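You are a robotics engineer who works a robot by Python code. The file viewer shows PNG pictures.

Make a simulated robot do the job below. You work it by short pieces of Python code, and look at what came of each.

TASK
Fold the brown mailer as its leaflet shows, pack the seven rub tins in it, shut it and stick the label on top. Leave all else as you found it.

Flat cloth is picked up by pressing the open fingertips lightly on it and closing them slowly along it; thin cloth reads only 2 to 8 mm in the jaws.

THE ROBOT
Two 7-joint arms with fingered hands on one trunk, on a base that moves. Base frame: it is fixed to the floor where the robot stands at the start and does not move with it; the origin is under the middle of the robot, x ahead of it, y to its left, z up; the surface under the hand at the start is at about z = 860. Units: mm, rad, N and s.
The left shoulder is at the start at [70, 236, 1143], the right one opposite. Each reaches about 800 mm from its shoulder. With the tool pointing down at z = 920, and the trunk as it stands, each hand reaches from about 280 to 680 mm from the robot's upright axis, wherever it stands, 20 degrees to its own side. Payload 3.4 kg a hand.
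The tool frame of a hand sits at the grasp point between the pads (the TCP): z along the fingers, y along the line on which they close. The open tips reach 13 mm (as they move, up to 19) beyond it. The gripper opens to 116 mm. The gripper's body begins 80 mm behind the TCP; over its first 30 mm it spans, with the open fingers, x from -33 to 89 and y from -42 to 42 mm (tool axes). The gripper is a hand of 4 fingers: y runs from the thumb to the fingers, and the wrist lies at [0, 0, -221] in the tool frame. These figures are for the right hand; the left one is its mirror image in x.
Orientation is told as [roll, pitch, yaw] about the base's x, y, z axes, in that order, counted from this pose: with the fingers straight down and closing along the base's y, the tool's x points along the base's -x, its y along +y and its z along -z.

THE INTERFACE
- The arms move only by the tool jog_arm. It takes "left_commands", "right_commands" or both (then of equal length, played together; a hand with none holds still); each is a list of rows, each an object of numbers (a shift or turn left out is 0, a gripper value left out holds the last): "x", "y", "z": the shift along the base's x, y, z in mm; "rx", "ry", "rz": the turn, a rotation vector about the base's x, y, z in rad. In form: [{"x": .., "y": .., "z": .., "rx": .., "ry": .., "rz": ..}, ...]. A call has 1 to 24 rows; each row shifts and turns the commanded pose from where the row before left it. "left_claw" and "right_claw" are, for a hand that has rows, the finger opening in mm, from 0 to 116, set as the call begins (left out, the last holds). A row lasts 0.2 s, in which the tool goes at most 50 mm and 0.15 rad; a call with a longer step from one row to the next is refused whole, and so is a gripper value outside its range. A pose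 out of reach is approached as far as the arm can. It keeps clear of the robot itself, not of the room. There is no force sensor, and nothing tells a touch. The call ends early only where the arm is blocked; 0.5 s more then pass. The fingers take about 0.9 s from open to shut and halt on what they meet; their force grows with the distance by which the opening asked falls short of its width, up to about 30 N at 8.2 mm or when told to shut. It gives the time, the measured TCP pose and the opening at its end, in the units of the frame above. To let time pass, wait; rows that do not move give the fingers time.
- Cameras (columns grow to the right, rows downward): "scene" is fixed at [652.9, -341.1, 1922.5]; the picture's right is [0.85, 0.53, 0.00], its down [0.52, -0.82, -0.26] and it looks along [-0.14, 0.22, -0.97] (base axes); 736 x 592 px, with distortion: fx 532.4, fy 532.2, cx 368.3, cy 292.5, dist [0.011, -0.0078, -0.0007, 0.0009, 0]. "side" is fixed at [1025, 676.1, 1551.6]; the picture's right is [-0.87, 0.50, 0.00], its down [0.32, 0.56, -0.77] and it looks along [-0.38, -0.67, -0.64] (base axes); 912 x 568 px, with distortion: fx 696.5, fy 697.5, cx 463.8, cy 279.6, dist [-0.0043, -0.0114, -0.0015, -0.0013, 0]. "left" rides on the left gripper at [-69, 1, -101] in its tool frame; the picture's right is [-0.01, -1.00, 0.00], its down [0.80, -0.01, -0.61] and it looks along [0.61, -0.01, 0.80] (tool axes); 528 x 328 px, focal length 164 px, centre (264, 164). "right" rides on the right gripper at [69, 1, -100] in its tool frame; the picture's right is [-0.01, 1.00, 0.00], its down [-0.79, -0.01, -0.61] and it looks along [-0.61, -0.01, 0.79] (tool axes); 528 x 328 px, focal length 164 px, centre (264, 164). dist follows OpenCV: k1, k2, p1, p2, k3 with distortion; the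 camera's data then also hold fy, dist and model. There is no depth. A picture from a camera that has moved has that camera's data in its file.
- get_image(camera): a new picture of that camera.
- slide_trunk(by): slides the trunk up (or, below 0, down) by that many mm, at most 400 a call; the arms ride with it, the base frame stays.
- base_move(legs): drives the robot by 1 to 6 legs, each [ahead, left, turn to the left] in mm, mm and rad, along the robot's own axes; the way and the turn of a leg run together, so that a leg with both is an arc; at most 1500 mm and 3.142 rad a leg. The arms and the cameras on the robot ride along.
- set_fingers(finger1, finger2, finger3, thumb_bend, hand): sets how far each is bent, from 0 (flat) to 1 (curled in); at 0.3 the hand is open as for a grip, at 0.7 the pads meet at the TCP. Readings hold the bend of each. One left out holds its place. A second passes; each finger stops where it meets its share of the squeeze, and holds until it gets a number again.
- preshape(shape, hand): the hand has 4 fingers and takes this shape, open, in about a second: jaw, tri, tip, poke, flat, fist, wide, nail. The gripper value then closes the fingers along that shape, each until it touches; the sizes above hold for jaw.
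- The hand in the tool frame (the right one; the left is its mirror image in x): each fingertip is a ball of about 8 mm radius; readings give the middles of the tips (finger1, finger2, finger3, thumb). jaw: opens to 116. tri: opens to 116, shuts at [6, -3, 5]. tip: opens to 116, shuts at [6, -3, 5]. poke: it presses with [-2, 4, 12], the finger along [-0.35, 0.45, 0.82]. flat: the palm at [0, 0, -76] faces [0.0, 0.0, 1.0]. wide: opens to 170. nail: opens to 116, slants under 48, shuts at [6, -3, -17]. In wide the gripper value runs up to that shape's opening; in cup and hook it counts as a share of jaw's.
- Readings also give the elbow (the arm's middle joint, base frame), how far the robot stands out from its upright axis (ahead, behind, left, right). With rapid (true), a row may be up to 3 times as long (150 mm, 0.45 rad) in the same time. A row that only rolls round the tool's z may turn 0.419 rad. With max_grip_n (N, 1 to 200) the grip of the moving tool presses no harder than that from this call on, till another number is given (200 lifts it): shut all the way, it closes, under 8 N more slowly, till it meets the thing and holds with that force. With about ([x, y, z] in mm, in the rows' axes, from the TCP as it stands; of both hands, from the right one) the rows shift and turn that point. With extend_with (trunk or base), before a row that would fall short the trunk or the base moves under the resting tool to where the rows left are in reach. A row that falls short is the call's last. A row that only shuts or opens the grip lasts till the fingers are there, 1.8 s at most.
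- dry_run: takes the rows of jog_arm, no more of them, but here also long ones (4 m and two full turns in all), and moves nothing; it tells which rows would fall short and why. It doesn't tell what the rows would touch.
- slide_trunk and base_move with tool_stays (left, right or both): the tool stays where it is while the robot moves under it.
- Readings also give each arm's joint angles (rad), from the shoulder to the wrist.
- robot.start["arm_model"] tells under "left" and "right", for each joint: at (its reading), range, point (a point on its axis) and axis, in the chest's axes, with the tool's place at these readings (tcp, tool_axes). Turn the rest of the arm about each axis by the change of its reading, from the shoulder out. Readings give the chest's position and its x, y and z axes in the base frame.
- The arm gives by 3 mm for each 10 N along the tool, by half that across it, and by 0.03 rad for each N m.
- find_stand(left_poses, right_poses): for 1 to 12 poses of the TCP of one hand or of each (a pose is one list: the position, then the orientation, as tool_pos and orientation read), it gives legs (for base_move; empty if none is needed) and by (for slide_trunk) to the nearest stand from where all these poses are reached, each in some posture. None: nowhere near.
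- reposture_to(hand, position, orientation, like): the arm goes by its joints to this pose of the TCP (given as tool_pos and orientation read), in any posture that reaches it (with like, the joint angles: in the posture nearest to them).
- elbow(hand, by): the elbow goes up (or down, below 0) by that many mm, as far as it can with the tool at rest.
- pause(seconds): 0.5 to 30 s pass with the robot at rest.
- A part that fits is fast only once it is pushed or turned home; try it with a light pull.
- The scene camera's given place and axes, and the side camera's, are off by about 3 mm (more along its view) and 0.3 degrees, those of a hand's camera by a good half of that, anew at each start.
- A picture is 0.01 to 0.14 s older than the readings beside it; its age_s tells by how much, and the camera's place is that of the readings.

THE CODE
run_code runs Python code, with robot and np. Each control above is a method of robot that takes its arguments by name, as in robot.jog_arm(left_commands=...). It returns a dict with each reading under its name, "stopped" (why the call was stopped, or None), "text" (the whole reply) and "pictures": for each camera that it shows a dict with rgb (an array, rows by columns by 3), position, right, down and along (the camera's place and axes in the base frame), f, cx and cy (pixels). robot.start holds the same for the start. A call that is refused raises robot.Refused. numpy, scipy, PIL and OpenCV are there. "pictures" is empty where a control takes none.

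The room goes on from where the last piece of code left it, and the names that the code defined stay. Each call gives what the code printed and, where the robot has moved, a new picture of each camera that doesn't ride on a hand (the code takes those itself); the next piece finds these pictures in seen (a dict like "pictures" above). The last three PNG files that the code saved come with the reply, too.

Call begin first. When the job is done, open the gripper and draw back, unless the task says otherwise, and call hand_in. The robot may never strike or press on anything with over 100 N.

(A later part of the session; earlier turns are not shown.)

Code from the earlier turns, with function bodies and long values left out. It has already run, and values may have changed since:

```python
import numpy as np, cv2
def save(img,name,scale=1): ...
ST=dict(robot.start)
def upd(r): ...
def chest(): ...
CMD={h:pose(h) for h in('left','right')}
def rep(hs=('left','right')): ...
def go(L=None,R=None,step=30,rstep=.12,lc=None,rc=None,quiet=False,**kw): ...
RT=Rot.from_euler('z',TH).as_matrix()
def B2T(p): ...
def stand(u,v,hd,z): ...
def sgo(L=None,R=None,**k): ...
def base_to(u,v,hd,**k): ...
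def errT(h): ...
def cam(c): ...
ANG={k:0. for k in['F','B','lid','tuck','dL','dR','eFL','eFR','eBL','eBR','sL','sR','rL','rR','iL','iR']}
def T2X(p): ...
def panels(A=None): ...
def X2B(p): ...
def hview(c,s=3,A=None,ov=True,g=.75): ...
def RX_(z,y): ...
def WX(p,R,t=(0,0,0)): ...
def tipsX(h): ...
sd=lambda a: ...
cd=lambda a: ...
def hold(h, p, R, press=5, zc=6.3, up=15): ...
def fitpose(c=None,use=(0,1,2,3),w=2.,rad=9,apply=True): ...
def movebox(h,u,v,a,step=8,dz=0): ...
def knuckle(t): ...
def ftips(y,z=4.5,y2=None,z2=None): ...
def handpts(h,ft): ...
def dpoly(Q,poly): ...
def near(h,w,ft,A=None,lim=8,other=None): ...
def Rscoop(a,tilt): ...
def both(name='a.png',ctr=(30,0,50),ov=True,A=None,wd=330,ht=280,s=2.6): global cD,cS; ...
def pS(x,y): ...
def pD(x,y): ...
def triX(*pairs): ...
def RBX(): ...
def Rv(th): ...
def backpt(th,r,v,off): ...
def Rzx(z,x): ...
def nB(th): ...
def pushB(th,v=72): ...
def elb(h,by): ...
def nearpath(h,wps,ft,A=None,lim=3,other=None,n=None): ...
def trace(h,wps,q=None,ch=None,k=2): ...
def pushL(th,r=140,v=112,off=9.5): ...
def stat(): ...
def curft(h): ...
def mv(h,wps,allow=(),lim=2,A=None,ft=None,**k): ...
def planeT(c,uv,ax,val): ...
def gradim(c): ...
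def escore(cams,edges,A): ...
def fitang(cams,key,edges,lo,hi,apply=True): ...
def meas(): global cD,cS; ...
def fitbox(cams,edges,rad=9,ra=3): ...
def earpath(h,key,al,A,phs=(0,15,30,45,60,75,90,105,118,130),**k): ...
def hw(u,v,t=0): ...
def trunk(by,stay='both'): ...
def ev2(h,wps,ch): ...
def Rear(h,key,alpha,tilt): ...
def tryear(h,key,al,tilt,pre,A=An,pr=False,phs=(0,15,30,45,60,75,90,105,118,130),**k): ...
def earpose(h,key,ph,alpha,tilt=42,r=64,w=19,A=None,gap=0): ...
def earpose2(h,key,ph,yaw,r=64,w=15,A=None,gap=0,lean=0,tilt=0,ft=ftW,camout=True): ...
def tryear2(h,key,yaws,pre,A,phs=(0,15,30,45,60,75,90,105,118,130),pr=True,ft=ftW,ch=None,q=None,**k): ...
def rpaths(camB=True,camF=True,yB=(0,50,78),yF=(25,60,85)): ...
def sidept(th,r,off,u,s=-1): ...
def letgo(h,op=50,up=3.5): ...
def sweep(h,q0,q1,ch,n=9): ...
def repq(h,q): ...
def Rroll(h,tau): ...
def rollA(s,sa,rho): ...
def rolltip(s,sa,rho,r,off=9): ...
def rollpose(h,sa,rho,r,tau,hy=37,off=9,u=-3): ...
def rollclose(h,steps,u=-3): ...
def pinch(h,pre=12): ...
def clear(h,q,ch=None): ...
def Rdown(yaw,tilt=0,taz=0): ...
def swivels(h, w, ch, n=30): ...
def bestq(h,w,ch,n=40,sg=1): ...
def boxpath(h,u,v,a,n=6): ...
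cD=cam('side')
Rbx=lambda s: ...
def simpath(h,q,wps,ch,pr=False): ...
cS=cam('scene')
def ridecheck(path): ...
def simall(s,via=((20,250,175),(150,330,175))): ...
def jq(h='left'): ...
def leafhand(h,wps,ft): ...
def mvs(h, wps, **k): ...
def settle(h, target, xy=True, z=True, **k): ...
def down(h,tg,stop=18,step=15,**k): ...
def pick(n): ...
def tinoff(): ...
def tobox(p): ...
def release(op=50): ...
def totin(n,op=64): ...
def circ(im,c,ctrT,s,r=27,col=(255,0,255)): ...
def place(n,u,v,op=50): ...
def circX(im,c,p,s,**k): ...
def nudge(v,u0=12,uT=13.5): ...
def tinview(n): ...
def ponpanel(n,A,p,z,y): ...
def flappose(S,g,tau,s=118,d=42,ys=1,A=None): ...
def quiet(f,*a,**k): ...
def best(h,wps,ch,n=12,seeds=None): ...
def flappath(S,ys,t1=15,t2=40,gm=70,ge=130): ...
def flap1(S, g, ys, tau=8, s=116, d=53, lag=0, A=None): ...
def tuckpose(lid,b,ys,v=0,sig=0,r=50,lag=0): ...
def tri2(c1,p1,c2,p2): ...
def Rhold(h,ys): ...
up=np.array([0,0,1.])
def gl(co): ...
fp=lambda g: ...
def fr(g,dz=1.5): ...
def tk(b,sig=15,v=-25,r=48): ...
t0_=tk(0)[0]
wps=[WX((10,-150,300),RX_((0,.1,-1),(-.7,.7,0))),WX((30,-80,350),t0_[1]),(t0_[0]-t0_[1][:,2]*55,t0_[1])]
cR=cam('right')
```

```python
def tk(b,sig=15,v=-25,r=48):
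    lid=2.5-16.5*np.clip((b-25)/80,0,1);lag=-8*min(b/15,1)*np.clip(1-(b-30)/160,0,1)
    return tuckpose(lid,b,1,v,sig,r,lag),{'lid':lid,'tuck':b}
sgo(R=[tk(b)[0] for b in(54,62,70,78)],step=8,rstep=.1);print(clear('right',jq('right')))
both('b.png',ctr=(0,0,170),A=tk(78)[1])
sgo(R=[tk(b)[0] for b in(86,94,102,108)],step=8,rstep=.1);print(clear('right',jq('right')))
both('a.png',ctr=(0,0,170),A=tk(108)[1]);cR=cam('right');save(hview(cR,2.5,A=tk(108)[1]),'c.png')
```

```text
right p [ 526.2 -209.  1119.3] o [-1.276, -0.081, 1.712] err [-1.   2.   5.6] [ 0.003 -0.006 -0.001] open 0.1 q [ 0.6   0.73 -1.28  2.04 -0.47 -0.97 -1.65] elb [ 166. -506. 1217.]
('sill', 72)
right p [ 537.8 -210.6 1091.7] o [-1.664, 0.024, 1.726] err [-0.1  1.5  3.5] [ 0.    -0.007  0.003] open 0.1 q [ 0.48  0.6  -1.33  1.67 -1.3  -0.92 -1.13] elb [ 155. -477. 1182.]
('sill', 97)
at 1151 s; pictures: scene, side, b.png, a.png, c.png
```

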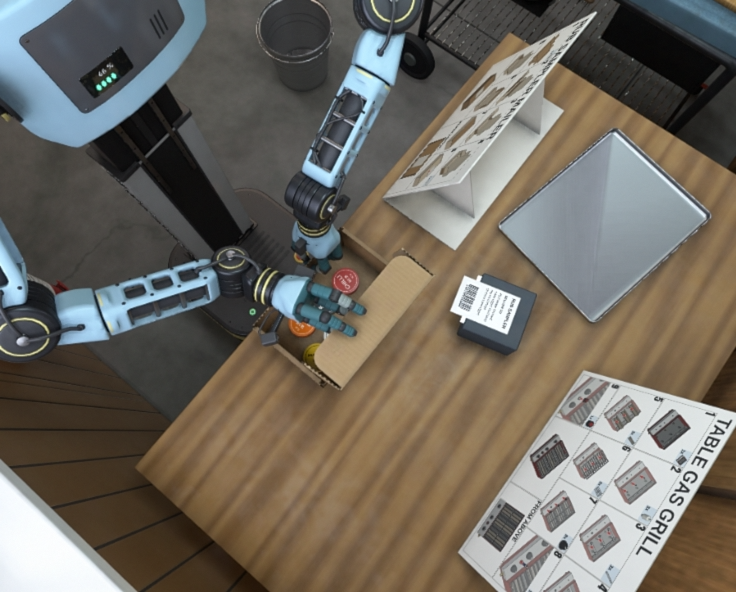

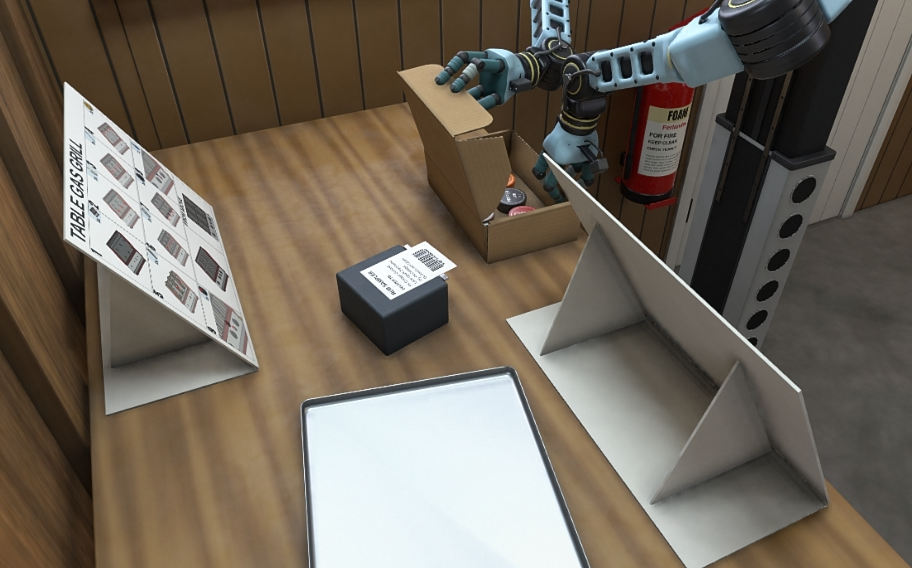

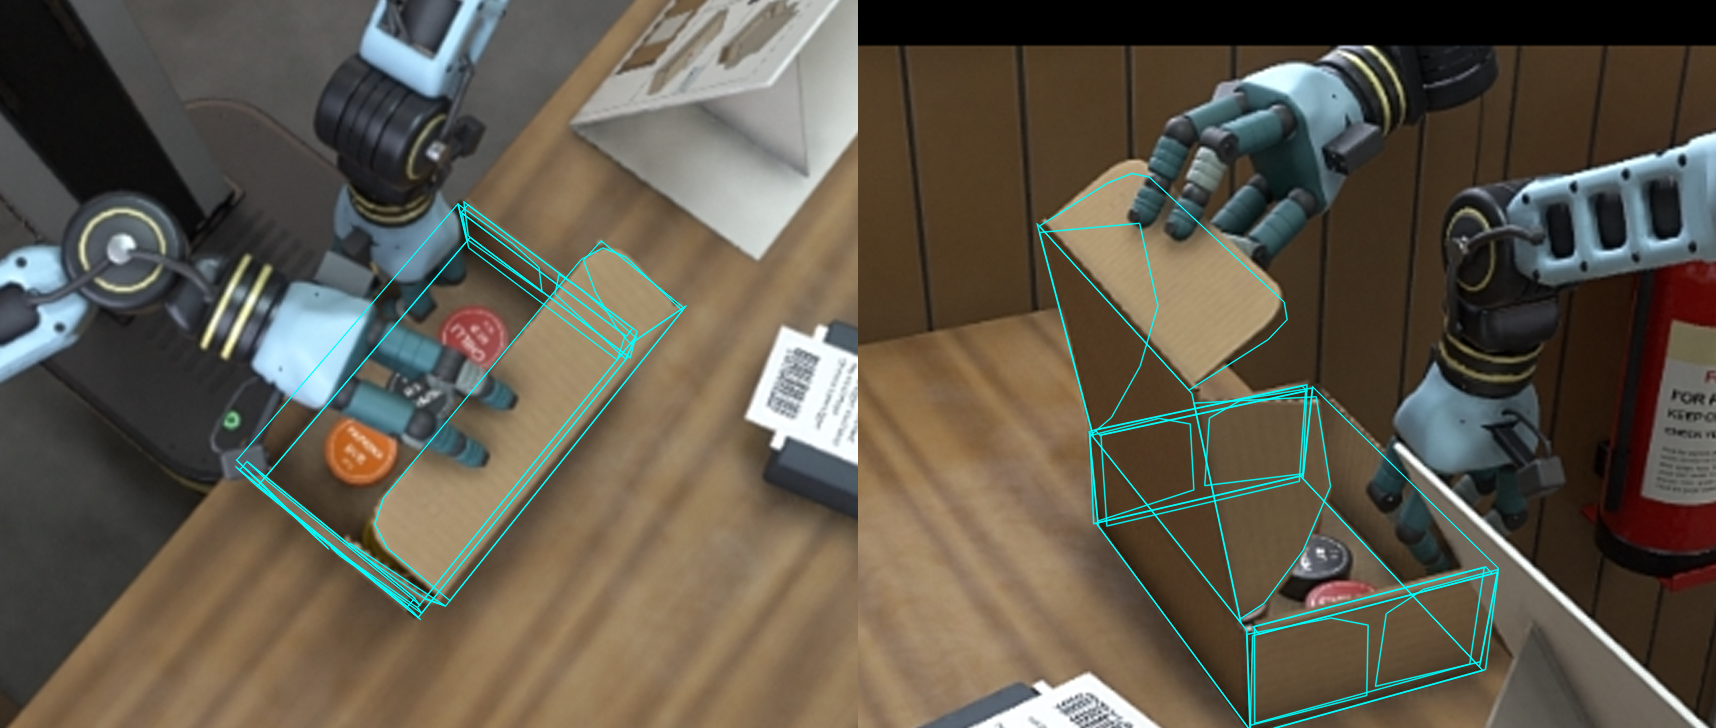

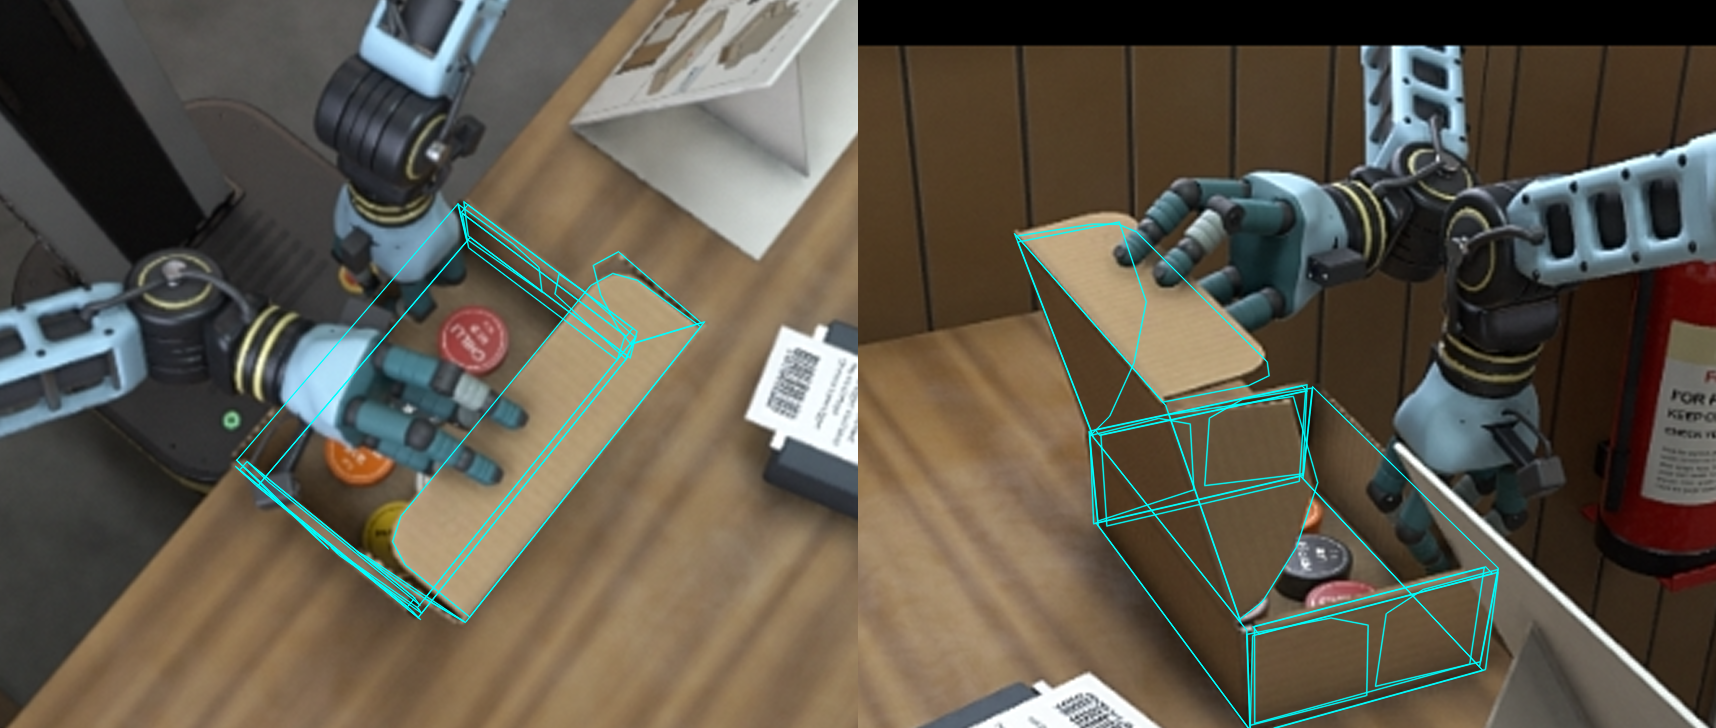

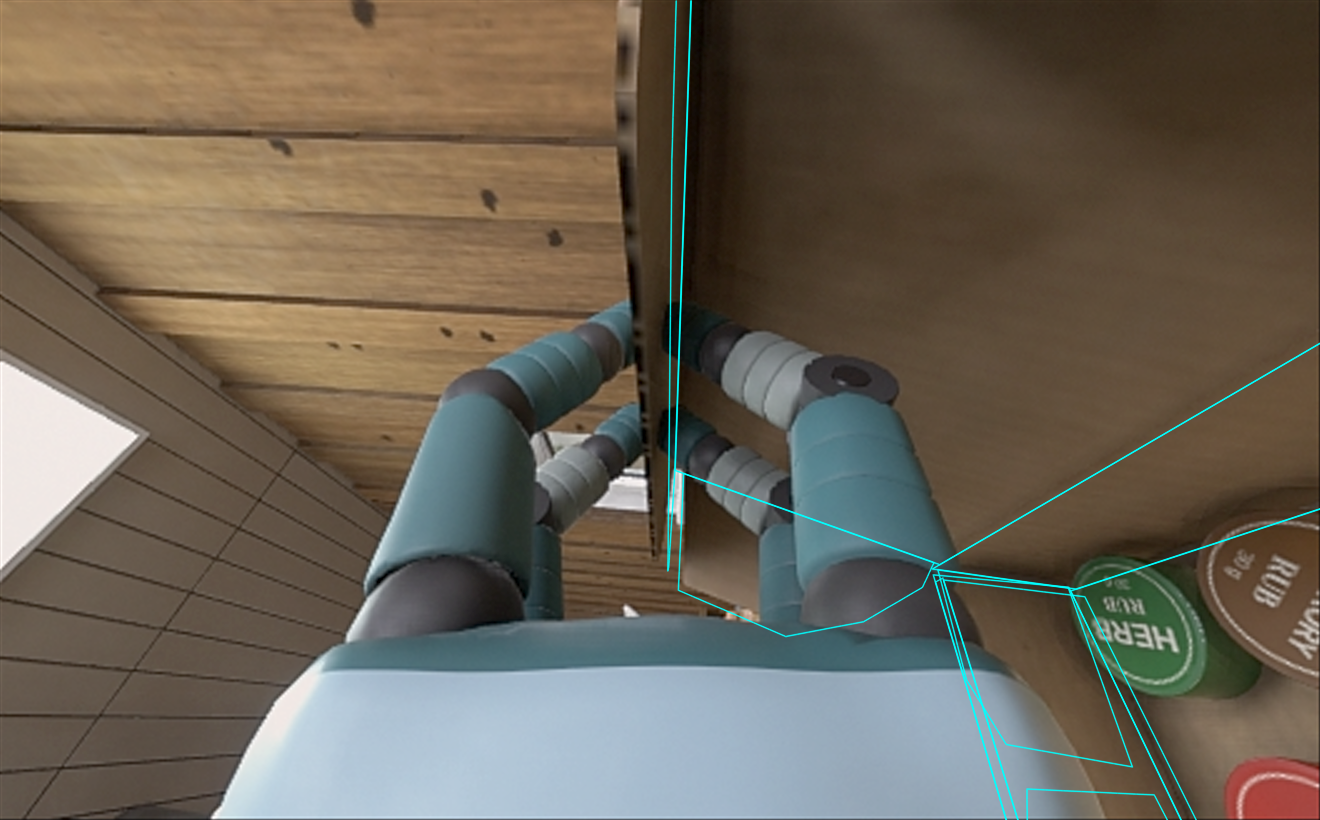

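```python
sgo(R=[tk(116)[0]],step=8,rstep=.1,quiet=True);upd(robot.pause(seconds=.5))
both('b.png',ctr=(0,0,170),A={'lid':-14,'tuck':110})
sgo(R=[tuckpose(l_,b_,1,-25,15,48,0) for l_,b_ in((-12,106),(-9,96),(-6,86),(-2,76),(0,70))],step=8,rstep=.1,quiet=True)
go(R=[(None,None)],rc=40,quiet=True);upd(robot.pause(seconds=.8))
ANG.update(lid=0,tuck=70)
mv('right',[(CMD['right'][0]-CMD['right'][1][:,2]*55,None)],step=15,allow=('tuck',))
cR=cam('right');both('a.png',ctr=(0,0,170))
print(fitang([cS,cD],'lid',[('lid',0),('lid',1),('lid',2),('dL',3)],-12,12),fitang([cS,cD],'tuck',[('tuck',3),('tuck',6),('tuck',0)],45,100))
both('a.png',ctr=(0,0,170));save(hview(cR,2.5),'c.png')
```

```text
right p [ 455.  -216.4 1138.2] o [-1.183, -0.098, 1.705] err [1.1 0.9 0.8] [-0.003 -0.002  0.   ] open 40.2 q [ 0.49  0.86 -1.24  2.35 -0.38 -1.13 -1.74] elb [ 133. -530. 1225.]
(-1.5, 2.47) (68.5, 1.89)
at 1158 s; pictures: scene, side, b.png, a.png, c.png
```

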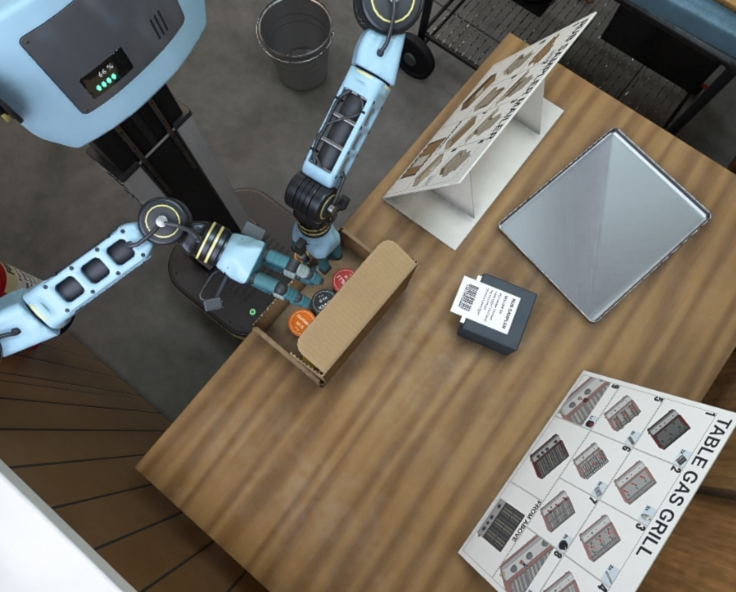

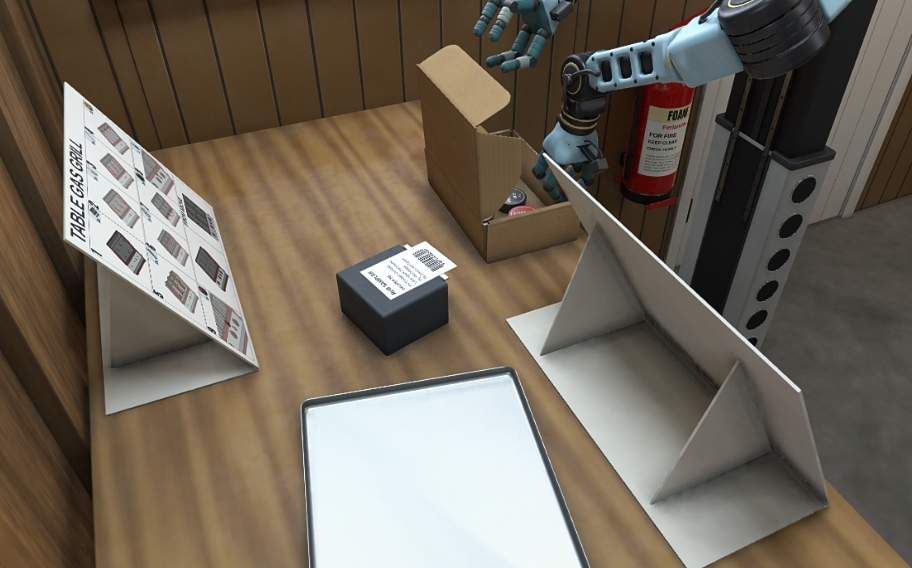

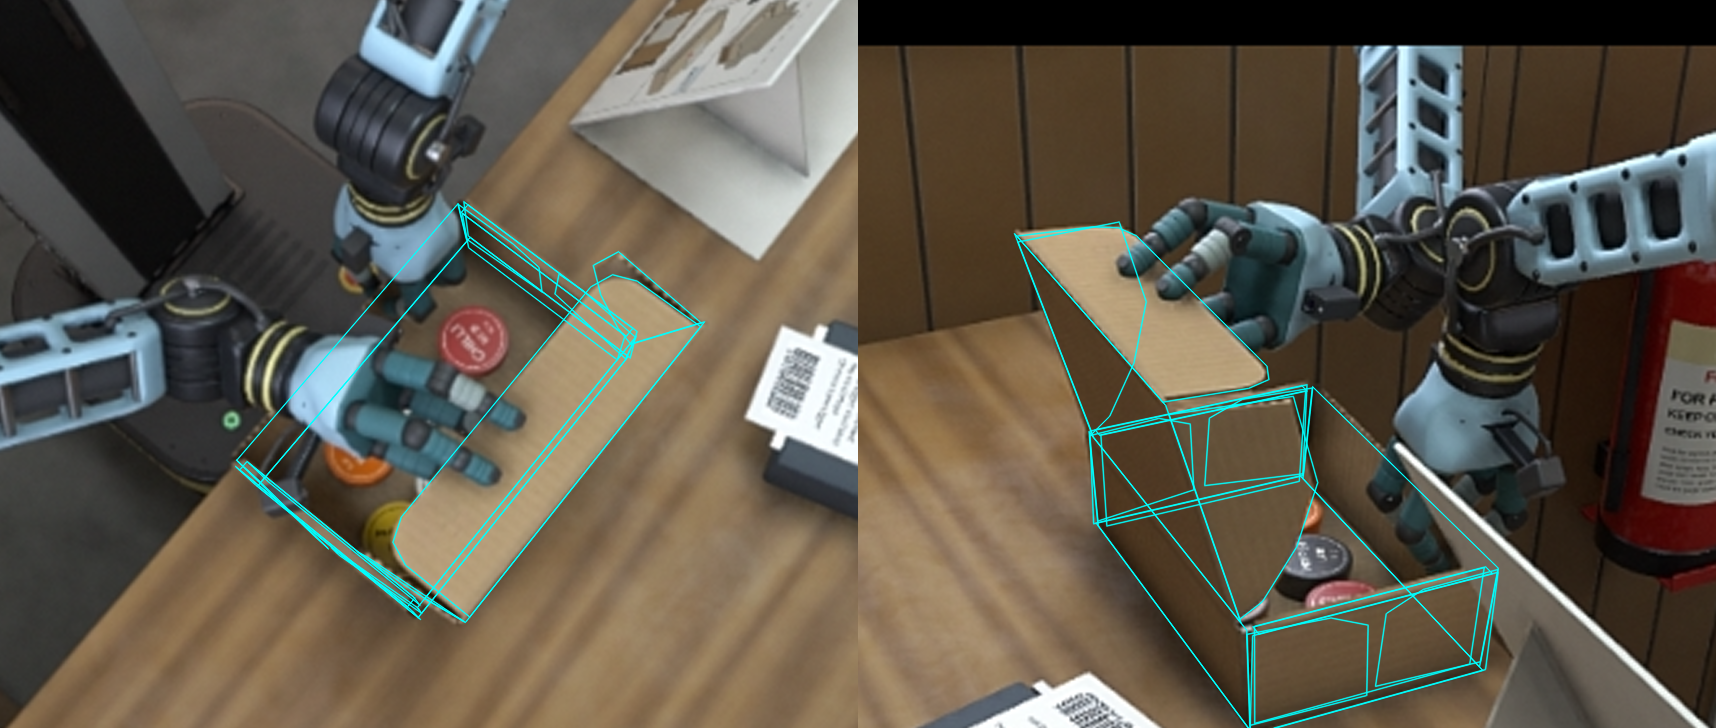

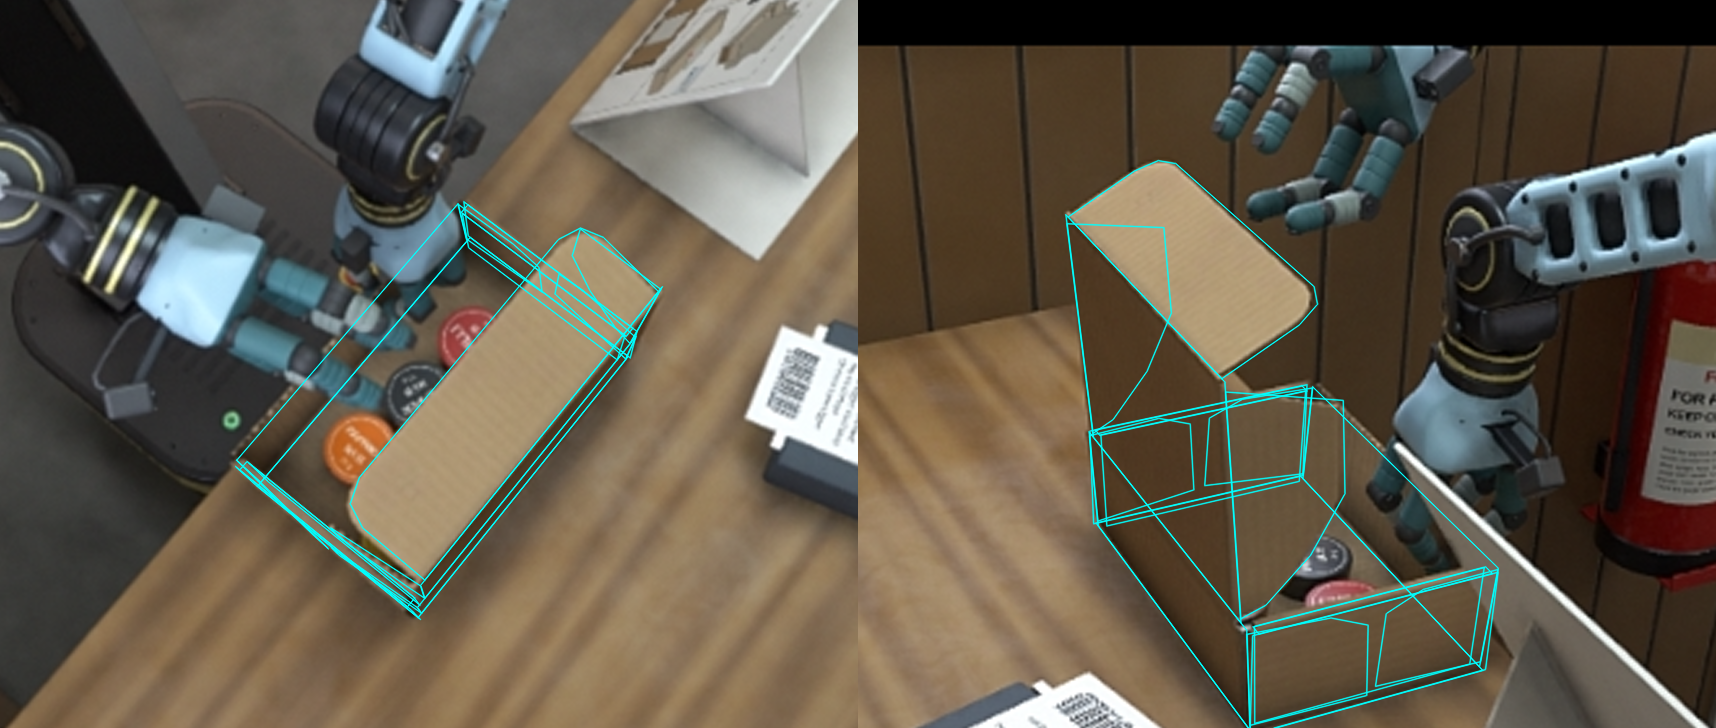

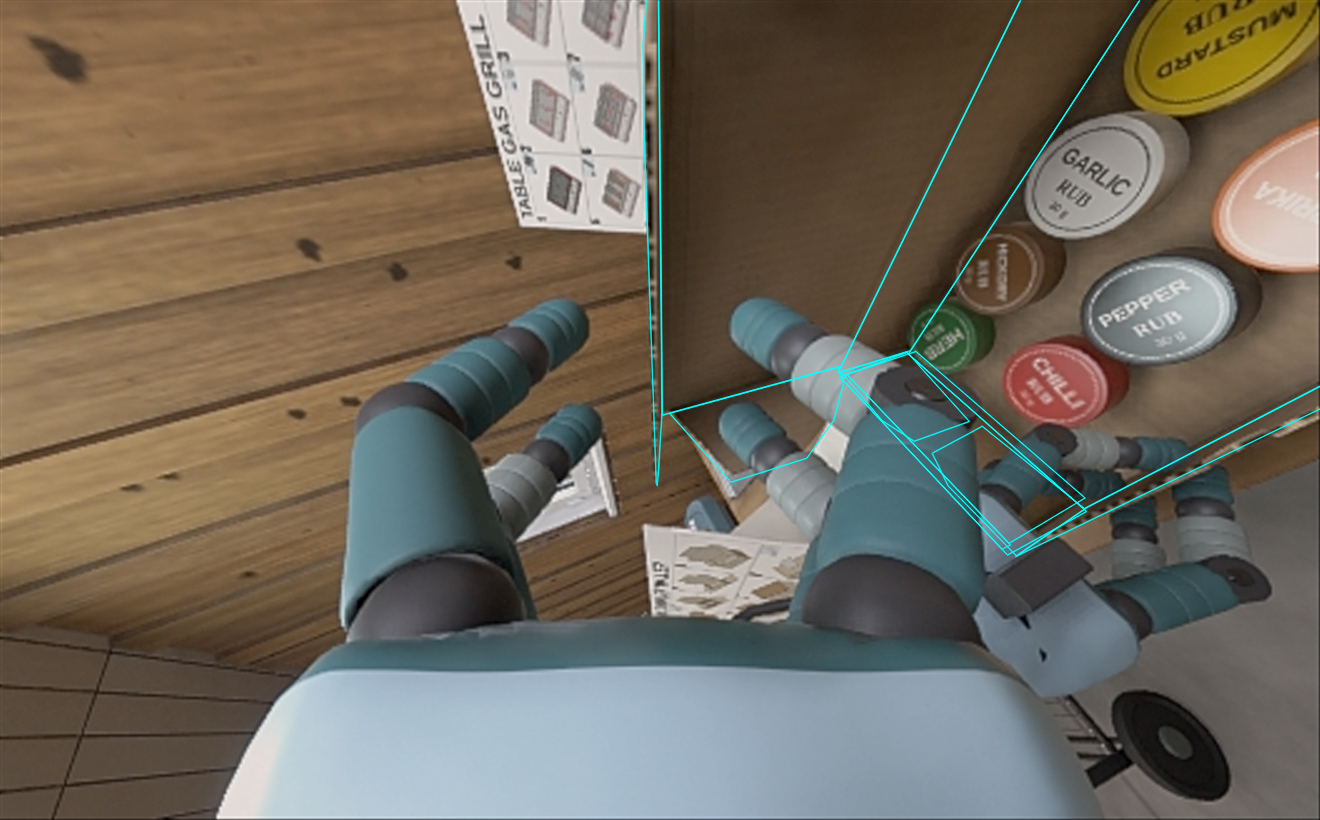

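```python
def lidA(al,be): return {'lid':180-ANG['B']-al,'tuck':be}
def fork(al,be,d=48,D=68,v=-10,tilt=None,pen2=0,pen1=0):
    # lower tips on the tuck at d, upper tips D away: on the lid (tilt None) or with the hand tilted by tilt
    P_=panels(lidA(al,be));Tt,Tl=P_['Ttuck'],P_['Tlid']
    c2=(Tt@[316+d,v,1.5-9+pen2,1])[:3]
    ss=np.linspace(20,175,1551);c=np.array([(Tl@[157+s_,v,1.5-9+pen1,1])[:3] for s_ in ss]);k=np.argmin(np.abs(np.linalg.norm(c-c2,axis=1)-D))
    t0=np.degrees(np.arctan2(c[k][2]-c2[2],c[k][0]-c2[0]));t=t0 if tilt is None else max(tilt,t0)
    y=np.array([cd(t),0,sd(t)]);z=np.array([sd(t),0,-cd(t)])
    return (X2B(c2+y*D/2-z*4.5),RX_(z,-y)),round(t,1),round(t0,1),round(ss[k]),np.round(c2)
def edge(al,be): 
    return np.round((panels(lidA(al,be))['Ttuck']@[387,0,0,1])[[0,2]],1)
# zero horizontal force path
PATH=[]
for al in(94.5,85,75,65,55,50):
    be=68.5
    for _ in range(20):
        P_=panels(lidA(al,be));cr=(P_['Ttuck']@[316,0,1.5,1])[0];cu=(P_['Ttuck']@[364,0,0,1])[0]
        be=68.5+min(94.5-al,40)*(cr-cu)/(85-cu)
    PATH.append((al,round(be,1)))
PATH+=[(44,88),(38,97),(33,104),(28,105),(23,105),(19,104)]
for al,be in PATH:
    w_,t,t0,s_,c2=fork(al,be,tilt=0);print(al,be,'tilt',t,t0,'s',s_,c2,'edge',edge(al,be),[x for x in near('right',w_,ftips(34),lidA(al,be),lim=5) if 'tip' not in x or x[0]=='F'])
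def backstop(tilt=20,v=10,w=55,du=0,ys=1):
    R_=RX_((0,-sd(tilt),-cd(tilt)),(0,ys,0));return WX((112+du,v,w),R_)
for ys in(1,-1): print(near('left',backstop(ys=ys),ftips(38),lidA(50,82),lim=12,other=(fork(50,82,tilt=0)[0],ftips(34))))
LIDCHK=False
for st in[(-520,139,0,1330),(-470,139,0,1330),(-470,139,0,1395),(-440,139,0,1360)]:
    ch=stand(*st);print(st)
    for tl in(10,25): print('  back',tl,best('left',[backstop(tl,w=130,du=30),backstop(tl)],ch))
    print('  fork',ev2('right',[fork(al,be,tilt=0)[0] for al,be in PATH],ch))
```

```text
94.5 68.5 tilt 0 -46.7 s 139 [ 58. -10. 265.] edge [ 34.3 268.4] []
85 75.8 tilt 0 -33.4 s 137 [ 25. -10. 252.] edge [  1.3 248.6] []
75 79.0 tilt 0 -21.9 s 136 [ -5. -10. 237.] edge [-27.1 227.5] []
65 80.6 tilt 0 -11.2 s 136 [-31. -10. 217.] edge [-51.  203.9] []
55 81.3 tilt 0 -0.9 s 135 [-53. -10. 194.] edge [-70.5 177.5] []
50 80.2 tilt 3.6 3.6 s 136 [-63. -10. 183.] edge [-79.3 164.8] []
44 88 tilt 12.5 12.5 s 132 [-70. -10. 161.] edge [-81.5 139.6] []
38 97 tilt 20.1 20.1 s 126 [-73. -10. 139.] edge [-78.2 115.2] []
33 104 tilt 25.1 25.1 s 120 [-73. -10. 122.] edge [-72.9  97.3] []
28 105 tilt 30.1 30.1 s 119 [-75. -10. 107.] edge [-72.8  83.2] []
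23 105 tilt 35.1 35.1 s 119 [-77. -10.  93.] edge [-72.7  69.4] []
19 104 tilt 39.1 39.1 s 120 [-79. -10.  82.] edge [-73.   58.6] ['F-tip0 1', 'F-dist1 3']
['B-prox0 -3', 'B-dist0 -2', 'B-tip3 -0', 'lid-prox0 -3', 'lid-dist3 -0', 'lid-tip3 7']
['B-prox2 -3', 'B-dist2 -2', 'B-tip1 -0', 'lid-cam -4', 'lid-prox2 -3', 'lid-dist1 -0', 'lid-tip1 7', 'HAND cam-tip2 36']
(-520, 139, 0, 1330)
  back 10 None
  back 25 None
  fork (True, 0.02, ('sill', 33), array([ 0.66,  0.55, -1.44,  2.13,  0.05, -1.58, -1.67]))
(-470, 139, 0, 1330)
  back 10 (0.4, ('disp', 82), [1.31, -0.0, -1.55, 0.82, -1.66, 1.29, -0.76], [1.18, 0.02, -1.61, 0.86, -1.72, 1.15, -0.72])
  back 25 (0.34, ('leaf', 60), [0.84, -0.07, -0.59, 0.99, -2.38, 1.52, -1.02], [0.68, -0.04, -0.63, 1.0, -2.41, 1.38, -1.06])
  fork (False, 0.0, ('sill', 50), array([ 0.69,  0.57, -1.6 ,  2.24, -0.  , -1.68, -1.54]))
(-470, 139, 0, 1395)
  back 10 (0.23, ('disp', 82), [1.19, -0.12, -1.53, 0.57, -1.71, 1.19, -0.9], [1.05, -0.17, -1.58, 0.47, -1.74, 1.05, -0.93])
  back 25 (0.43, ('leaf', 63), [1.26, 0.07, -1.79, 0.77, -1.23, 0.92, -1.03], [1.11, 0.03, -1.81, 0.68, -1.25, 0.81, -1.1])
  fork (True, 0.04, ('sill', 41), array([ 0.47,  0.55, -1.52,  2.06, -0.19, -1.5 , -1.6 ]))
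(-440, 139, 0, 1360)
  back 10 (0.47, ('leaf', 74), [1.24, 0.08, -1.56, 1.0, -1.74, 1.25, -0.65], [1.11, 0.07, -1.63, 0.99, -1.81, 1.11, -0.63])
  back 25 (0.44, ('leaf', 48), [1.5, 0.18, -2.07, 1.13, -1.03, 0.76, -0.87], [1.36, 0.15, -2.13, 1.1, -1.09, 0.63, -0.88])
  fork (False, 0.0, ('sill', 53), array([ 0.57,  0.56, -1.64,  2.21, -0.15, -1.66, -1.52]))
at 1158 s; pictures: none, as the robot has not moved
```

```python
letgo('left',op=32,up=4)
mv('left',[(CMD['left'][0]+up*55,None)],step=15,allow=('F-',),quiet=True)
mvs('left',[WX((-100,130,170),RX_((0,0,-1),(-1,0,0)))],step=30)
rep()
def yawR(yaw): return RX_((0,0,-1),(cd(yaw+90),sd(yaw+90),0))
wpsL=[WX((-100,130,170),yawR(y_)) for y_ in(150,210,270,330,360)]+[WX((-60,200,200),yawR(360)),WX((100,200,180),yawR(360)),WX((150,120,150),yawR(360)),backstop(15,w=130,du=30),backstop(15)]
def tl(al): return float(np.interp(al,[50,75,95],[6,10,14]))
wpsR=[(fork(94.5,68.5,tilt=16)[0][0]+up*35,fork(94.5,68.5,tilt=16)[0][1])]+[fork(al,be,tilt=tl(al))[0] for al,be in PATH]
LIDCHK=False
for st in[(-475,139,0,1395),(-475,139,0,1360)]:
    ch=stand(*st);print(st,'L',ev2('left',wpsL,ch),'R',ev2('right',wpsR,ch))
trace('right',wpsR,k=3)
```

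```text
left p [ 376.   -37.4 1030.5] o [0.002, 0.001, 1.466] err [-0.7  0.1  0.5] [-0.001  0.002  0.003] open 33.6 q [ 1.44  0.62 -1.91  2.02  1.28 -1.25 -1.67] elb [ 349.  246. 1356.]
right p [ 456.3 -216.3 1137.6] o [-1.182, -0.098, 1.702] err [2.4 1.  0.2] [-0.003 -0.001 -0.002] open 40.2 q [ 0.49  0.86 -1.24  2.34 -0.39 -1.12 -1.73] elb [ 130. -531. 1226.]
(-475, 139, 0, 1395) L (True, 0.03, ('leaf', 11), array([ 0.95, -0.14, -1.23,  0.5 ,  1.14, -1.08,  2.11])) R (True, 0.05, ('sill', 41), array([ 0.43,  0.54, -1.47,  2.05, -0.2 , -1.49, -1.64]))
(-475, 139, 0, 1360) L (True, 0.03, ('leaf', 11), array([ 0.94, -0.03, -1.16,  0.75,  1.05, -1.2 ,  2.23])) R (False, 0.02, ('sill', 37), array([ 0.47,  0.56, -1.45,  2.15, -0.14, -1.58, -1.67]))
    [ 0.56  0.81 -1.21  2.33 -0.2  -1.2  -1.81] True ('sill', 57) [-335. -280.  368.]
    [ 0.75  0.65 -1.1   2.2   0.28 -1.44 -1.98] True ('sill', 93) [-284. -244.  375.]
    [ 0.92  0.45 -1.01  1.92  0.59 -1.64 -2.1 ] True ('sill', 143) [-240. -198.  394.]
    [ 1.09  0.24 -0.97  1.5   0.79 -1.8  -2.21] True ('sill', 206) [-205. -143.  426.]
    [ 1.01  0.26 -1.    1.51  0.78 -1.76 -2.2 ] True ('sill', 196) [-215. -147.  407.]
    [ 0.91  0.31 -1.01  1.66  0.79 -1.8  -2.11] True ('sill', 176) [-231. -160.  386.]
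    [ 0.82  0.35 -1.05  1.75  0.77 -1.79 -2.06] True ('sill', 162) [-249. -170.  367.]
    [ 0.73  0.39 -1.1   1.83  0.69 -1.73 -2.  ] True ('sill', 149) [-267. -181.  352.]
    [ 0.65  0.46 -1.22  1.94  0.44 -1.6  -1.9 ] True ('sill', 131) [-288. -197.  340.]
    [ 0.55  0.5  -1.39  1.95  0.02 -1.45 -1.73] True ('sill', 120) [-316. -207.  325.]
    [ 0.52  0.5  -1.44  1.93 -0.1  -1.41 -1.67] True ('sill', 120) [-323. -207.  320.]
at 1164 s; pictures: scene, side
```

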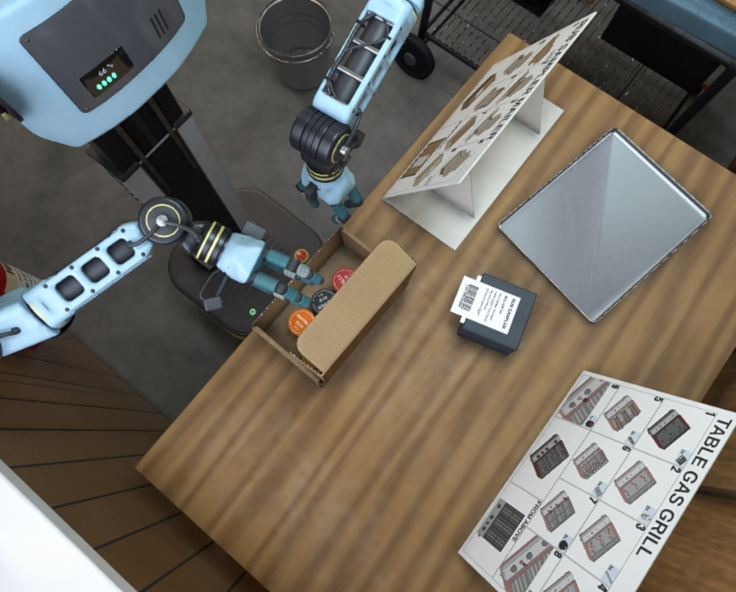

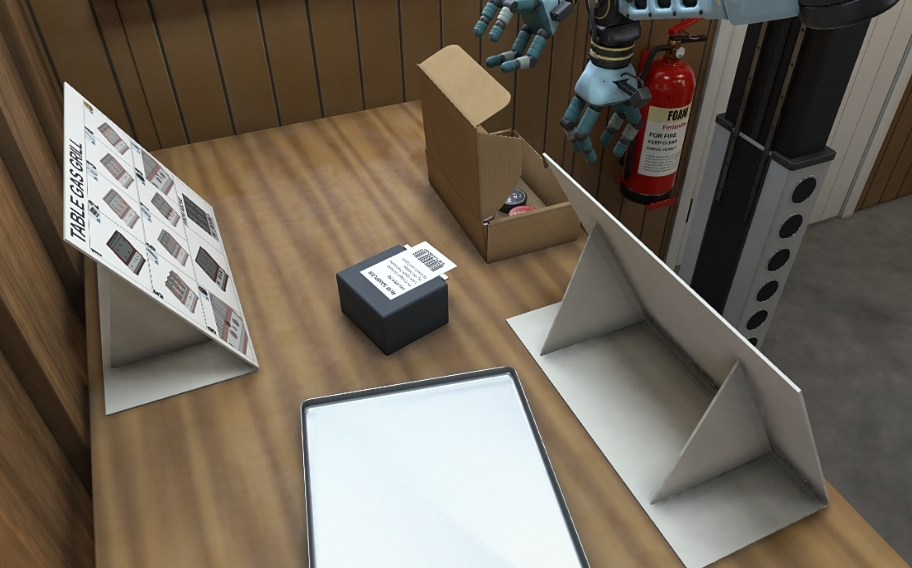

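```python
LIDCHK=True
mvs('left',[WX((-100,150,230),yawR(130))]+[WX((-100,150,250),yawR(y_)) for y_ in(200,260,305)],step=30);rep(['left'])
go(R=[(None,None)],rc=52,quiet=True)
LIDCHK=False
f0=fork(94.5,68.5,tilt=16)[0]
mvs('right',[(CMD['right'][0]+up*45,CMD['right'][1]),(X2B((40,-12,325)),RX_((sd(35),.1,-cd(35)),(-1,0,0))),(f0[0]+up*35,f0[1])],step=25);rep(['right'])
wpsL=[WX((-20,160,250),yawR(325)),WX((70,150,230),yawR(360)),WX((145,90,160),yawR(360)),backstop(15,w=110,du=25),backstop(15)]
for st in[(-475,139,0,1395),(-475,139,0,1360),(-460,139,0,1395)]:
    ch=stand(*st);print(st,'L',ev2('left',wpsL,ch),'R',ev2('right',wpsR,ch))
print(np.round(np.array(ST['right_fingertips']),1))
```

```text
left p [ 378.7  -17.8 1110.5] o [-0.002, 0.002, -1.059] err [-0.2 -0.2  0.5] [0.001 0.003 0.009] open 33.6 q [ 1.4   0.77 -1.62  2.16  1.37 -1.5   2.03] elb [ 331.  284. 1360.]
right p [ 549.9 -196.1 1174.1] o [-0.277, 0.006, 1.466] err [-0.3  1.1  0.4] [-0.006  0.003  0.003] open 51.4 q [ 1.07  0.23 -0.95  1.52  0.76 -1.82 -2.21] elb [ 290. -398. 1283.]
(-475, 139, 0, 1395) L (True, 0.21, ('leaf', 70), array([ 1.03, -0.12, -1.52,  0.5 ,  1.44, -1.01,  2.14])) R (True, 0.11, ('sill', 114), array([ 0.45,  0.55, -1.49,  2.05, -0.19, -1.49, -1.62]))
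(-475, 139, 0, 1360) L (True, 0.19, ('leaf', 70), array([ 1.09,  0.  , -1.55,  0.75,  1.43, -1.07,  2.28])) R (True, 0.04, ('sill', 110), array([ 0.51,  0.56, -1.49,  2.15, -0.12, -1.58, -1.64]))
(-460, 139, 0, 1395) L (True, 0.16, ('leaf', 70), array([ 1.02, -0.02, -1.55,  0.7 ,  1.39, -1.01,  2.27])) R (True, 0.08, ('sill', 112), array([ 0.44,  0.55, -1.52,  2.07, -0.21, -1.51, -1.6 ]))
[[ 19.4  34.2   3.9]
 [-18.9  33.6   4.2]
 [-19.3 -33.6   5.5]
 [ 19.4 -33.7   3.8]]
at 1178 s; pictures: scene, side
```

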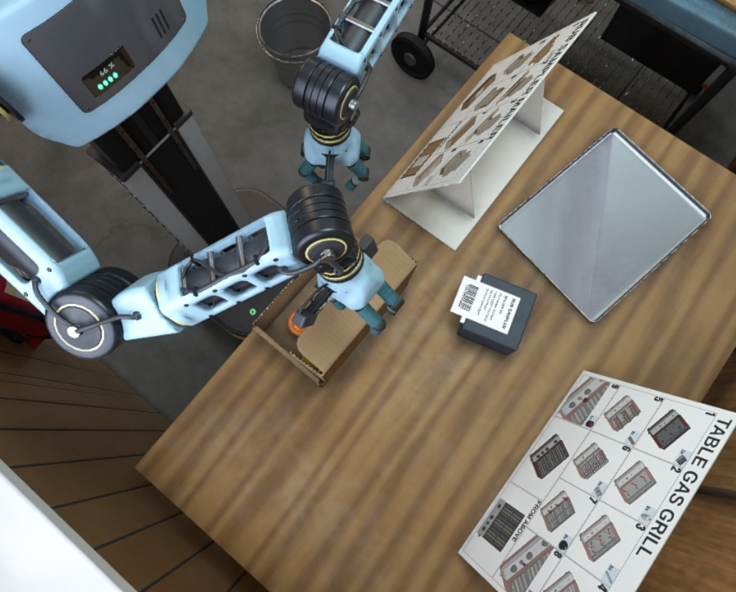

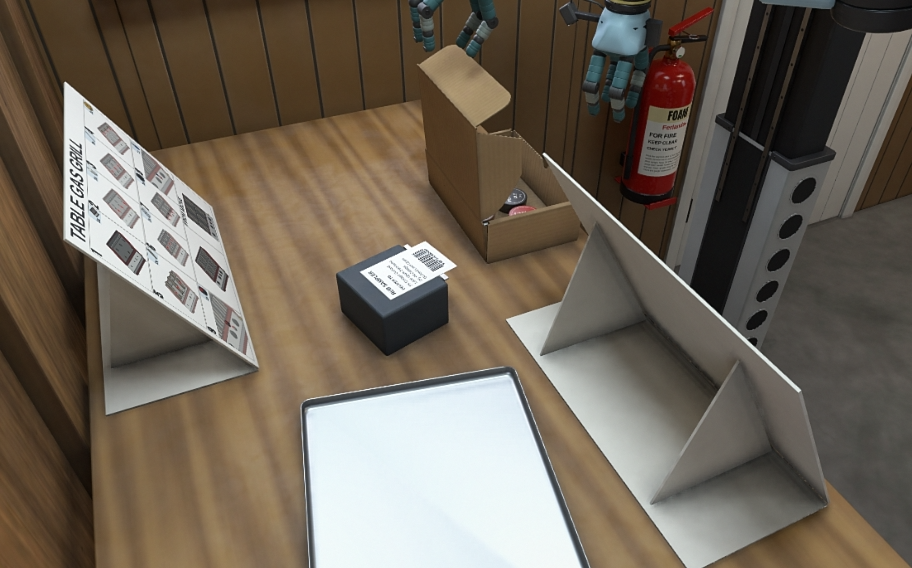

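```python
base_to(-470,139,0,tool_stays='right')
elb('right',55)
mvs('left',[WX((-85,165,250),yawR(305))],step=20)
print('L',ev2('left',wpsL,chest()),'R',ev2('right',wpsR,chest()))
both('a.png',ctr=(0,0,150));cR=cam('right');save(hview(cR,2.5),'b.png')
```

```text
stand [-472.  136.] -0.1 [58.1, -94.4, 1395.9]
left p [ 427.7  -22.9 1111.5] o [-0.002, 0.0, -1.061] err [0. 0. 0.] [0. 0. 0.] open 33.6 q [ 1.4   0.77 -1.62  2.17  1.38 -1.5   2.03] elb [ 381.  275. 1358.]
right p [ 548.6 -196.4 1173.5] o [-0.279, -0.002, 1.466] err [0. 0. 0.] [0. 0. 0.] open 51.4 q [ 0.98  0.29 -0.94  1.76  0.76 -1.92 -2.09] elb [ 328. -416. 1262.]
right elbowT [-154. -186.  459.] [ 1.22  0.41 -1.21  1.76  1.01 -1.74 -1.94] ('sill', 185)
L (True, 0.21, ('leaf', 70), array([ 1.03, -0.05, -1.53,  0.61,  1.41, -1.01,  2.2 ])) R (True, 0.28, ('sill', 117), array([ 0.75,  0.51, -1.79,  2.04, -0.04, -1.53, -1.38]))
at 1181 s; pictures: scene, side, a.png, b.png
```

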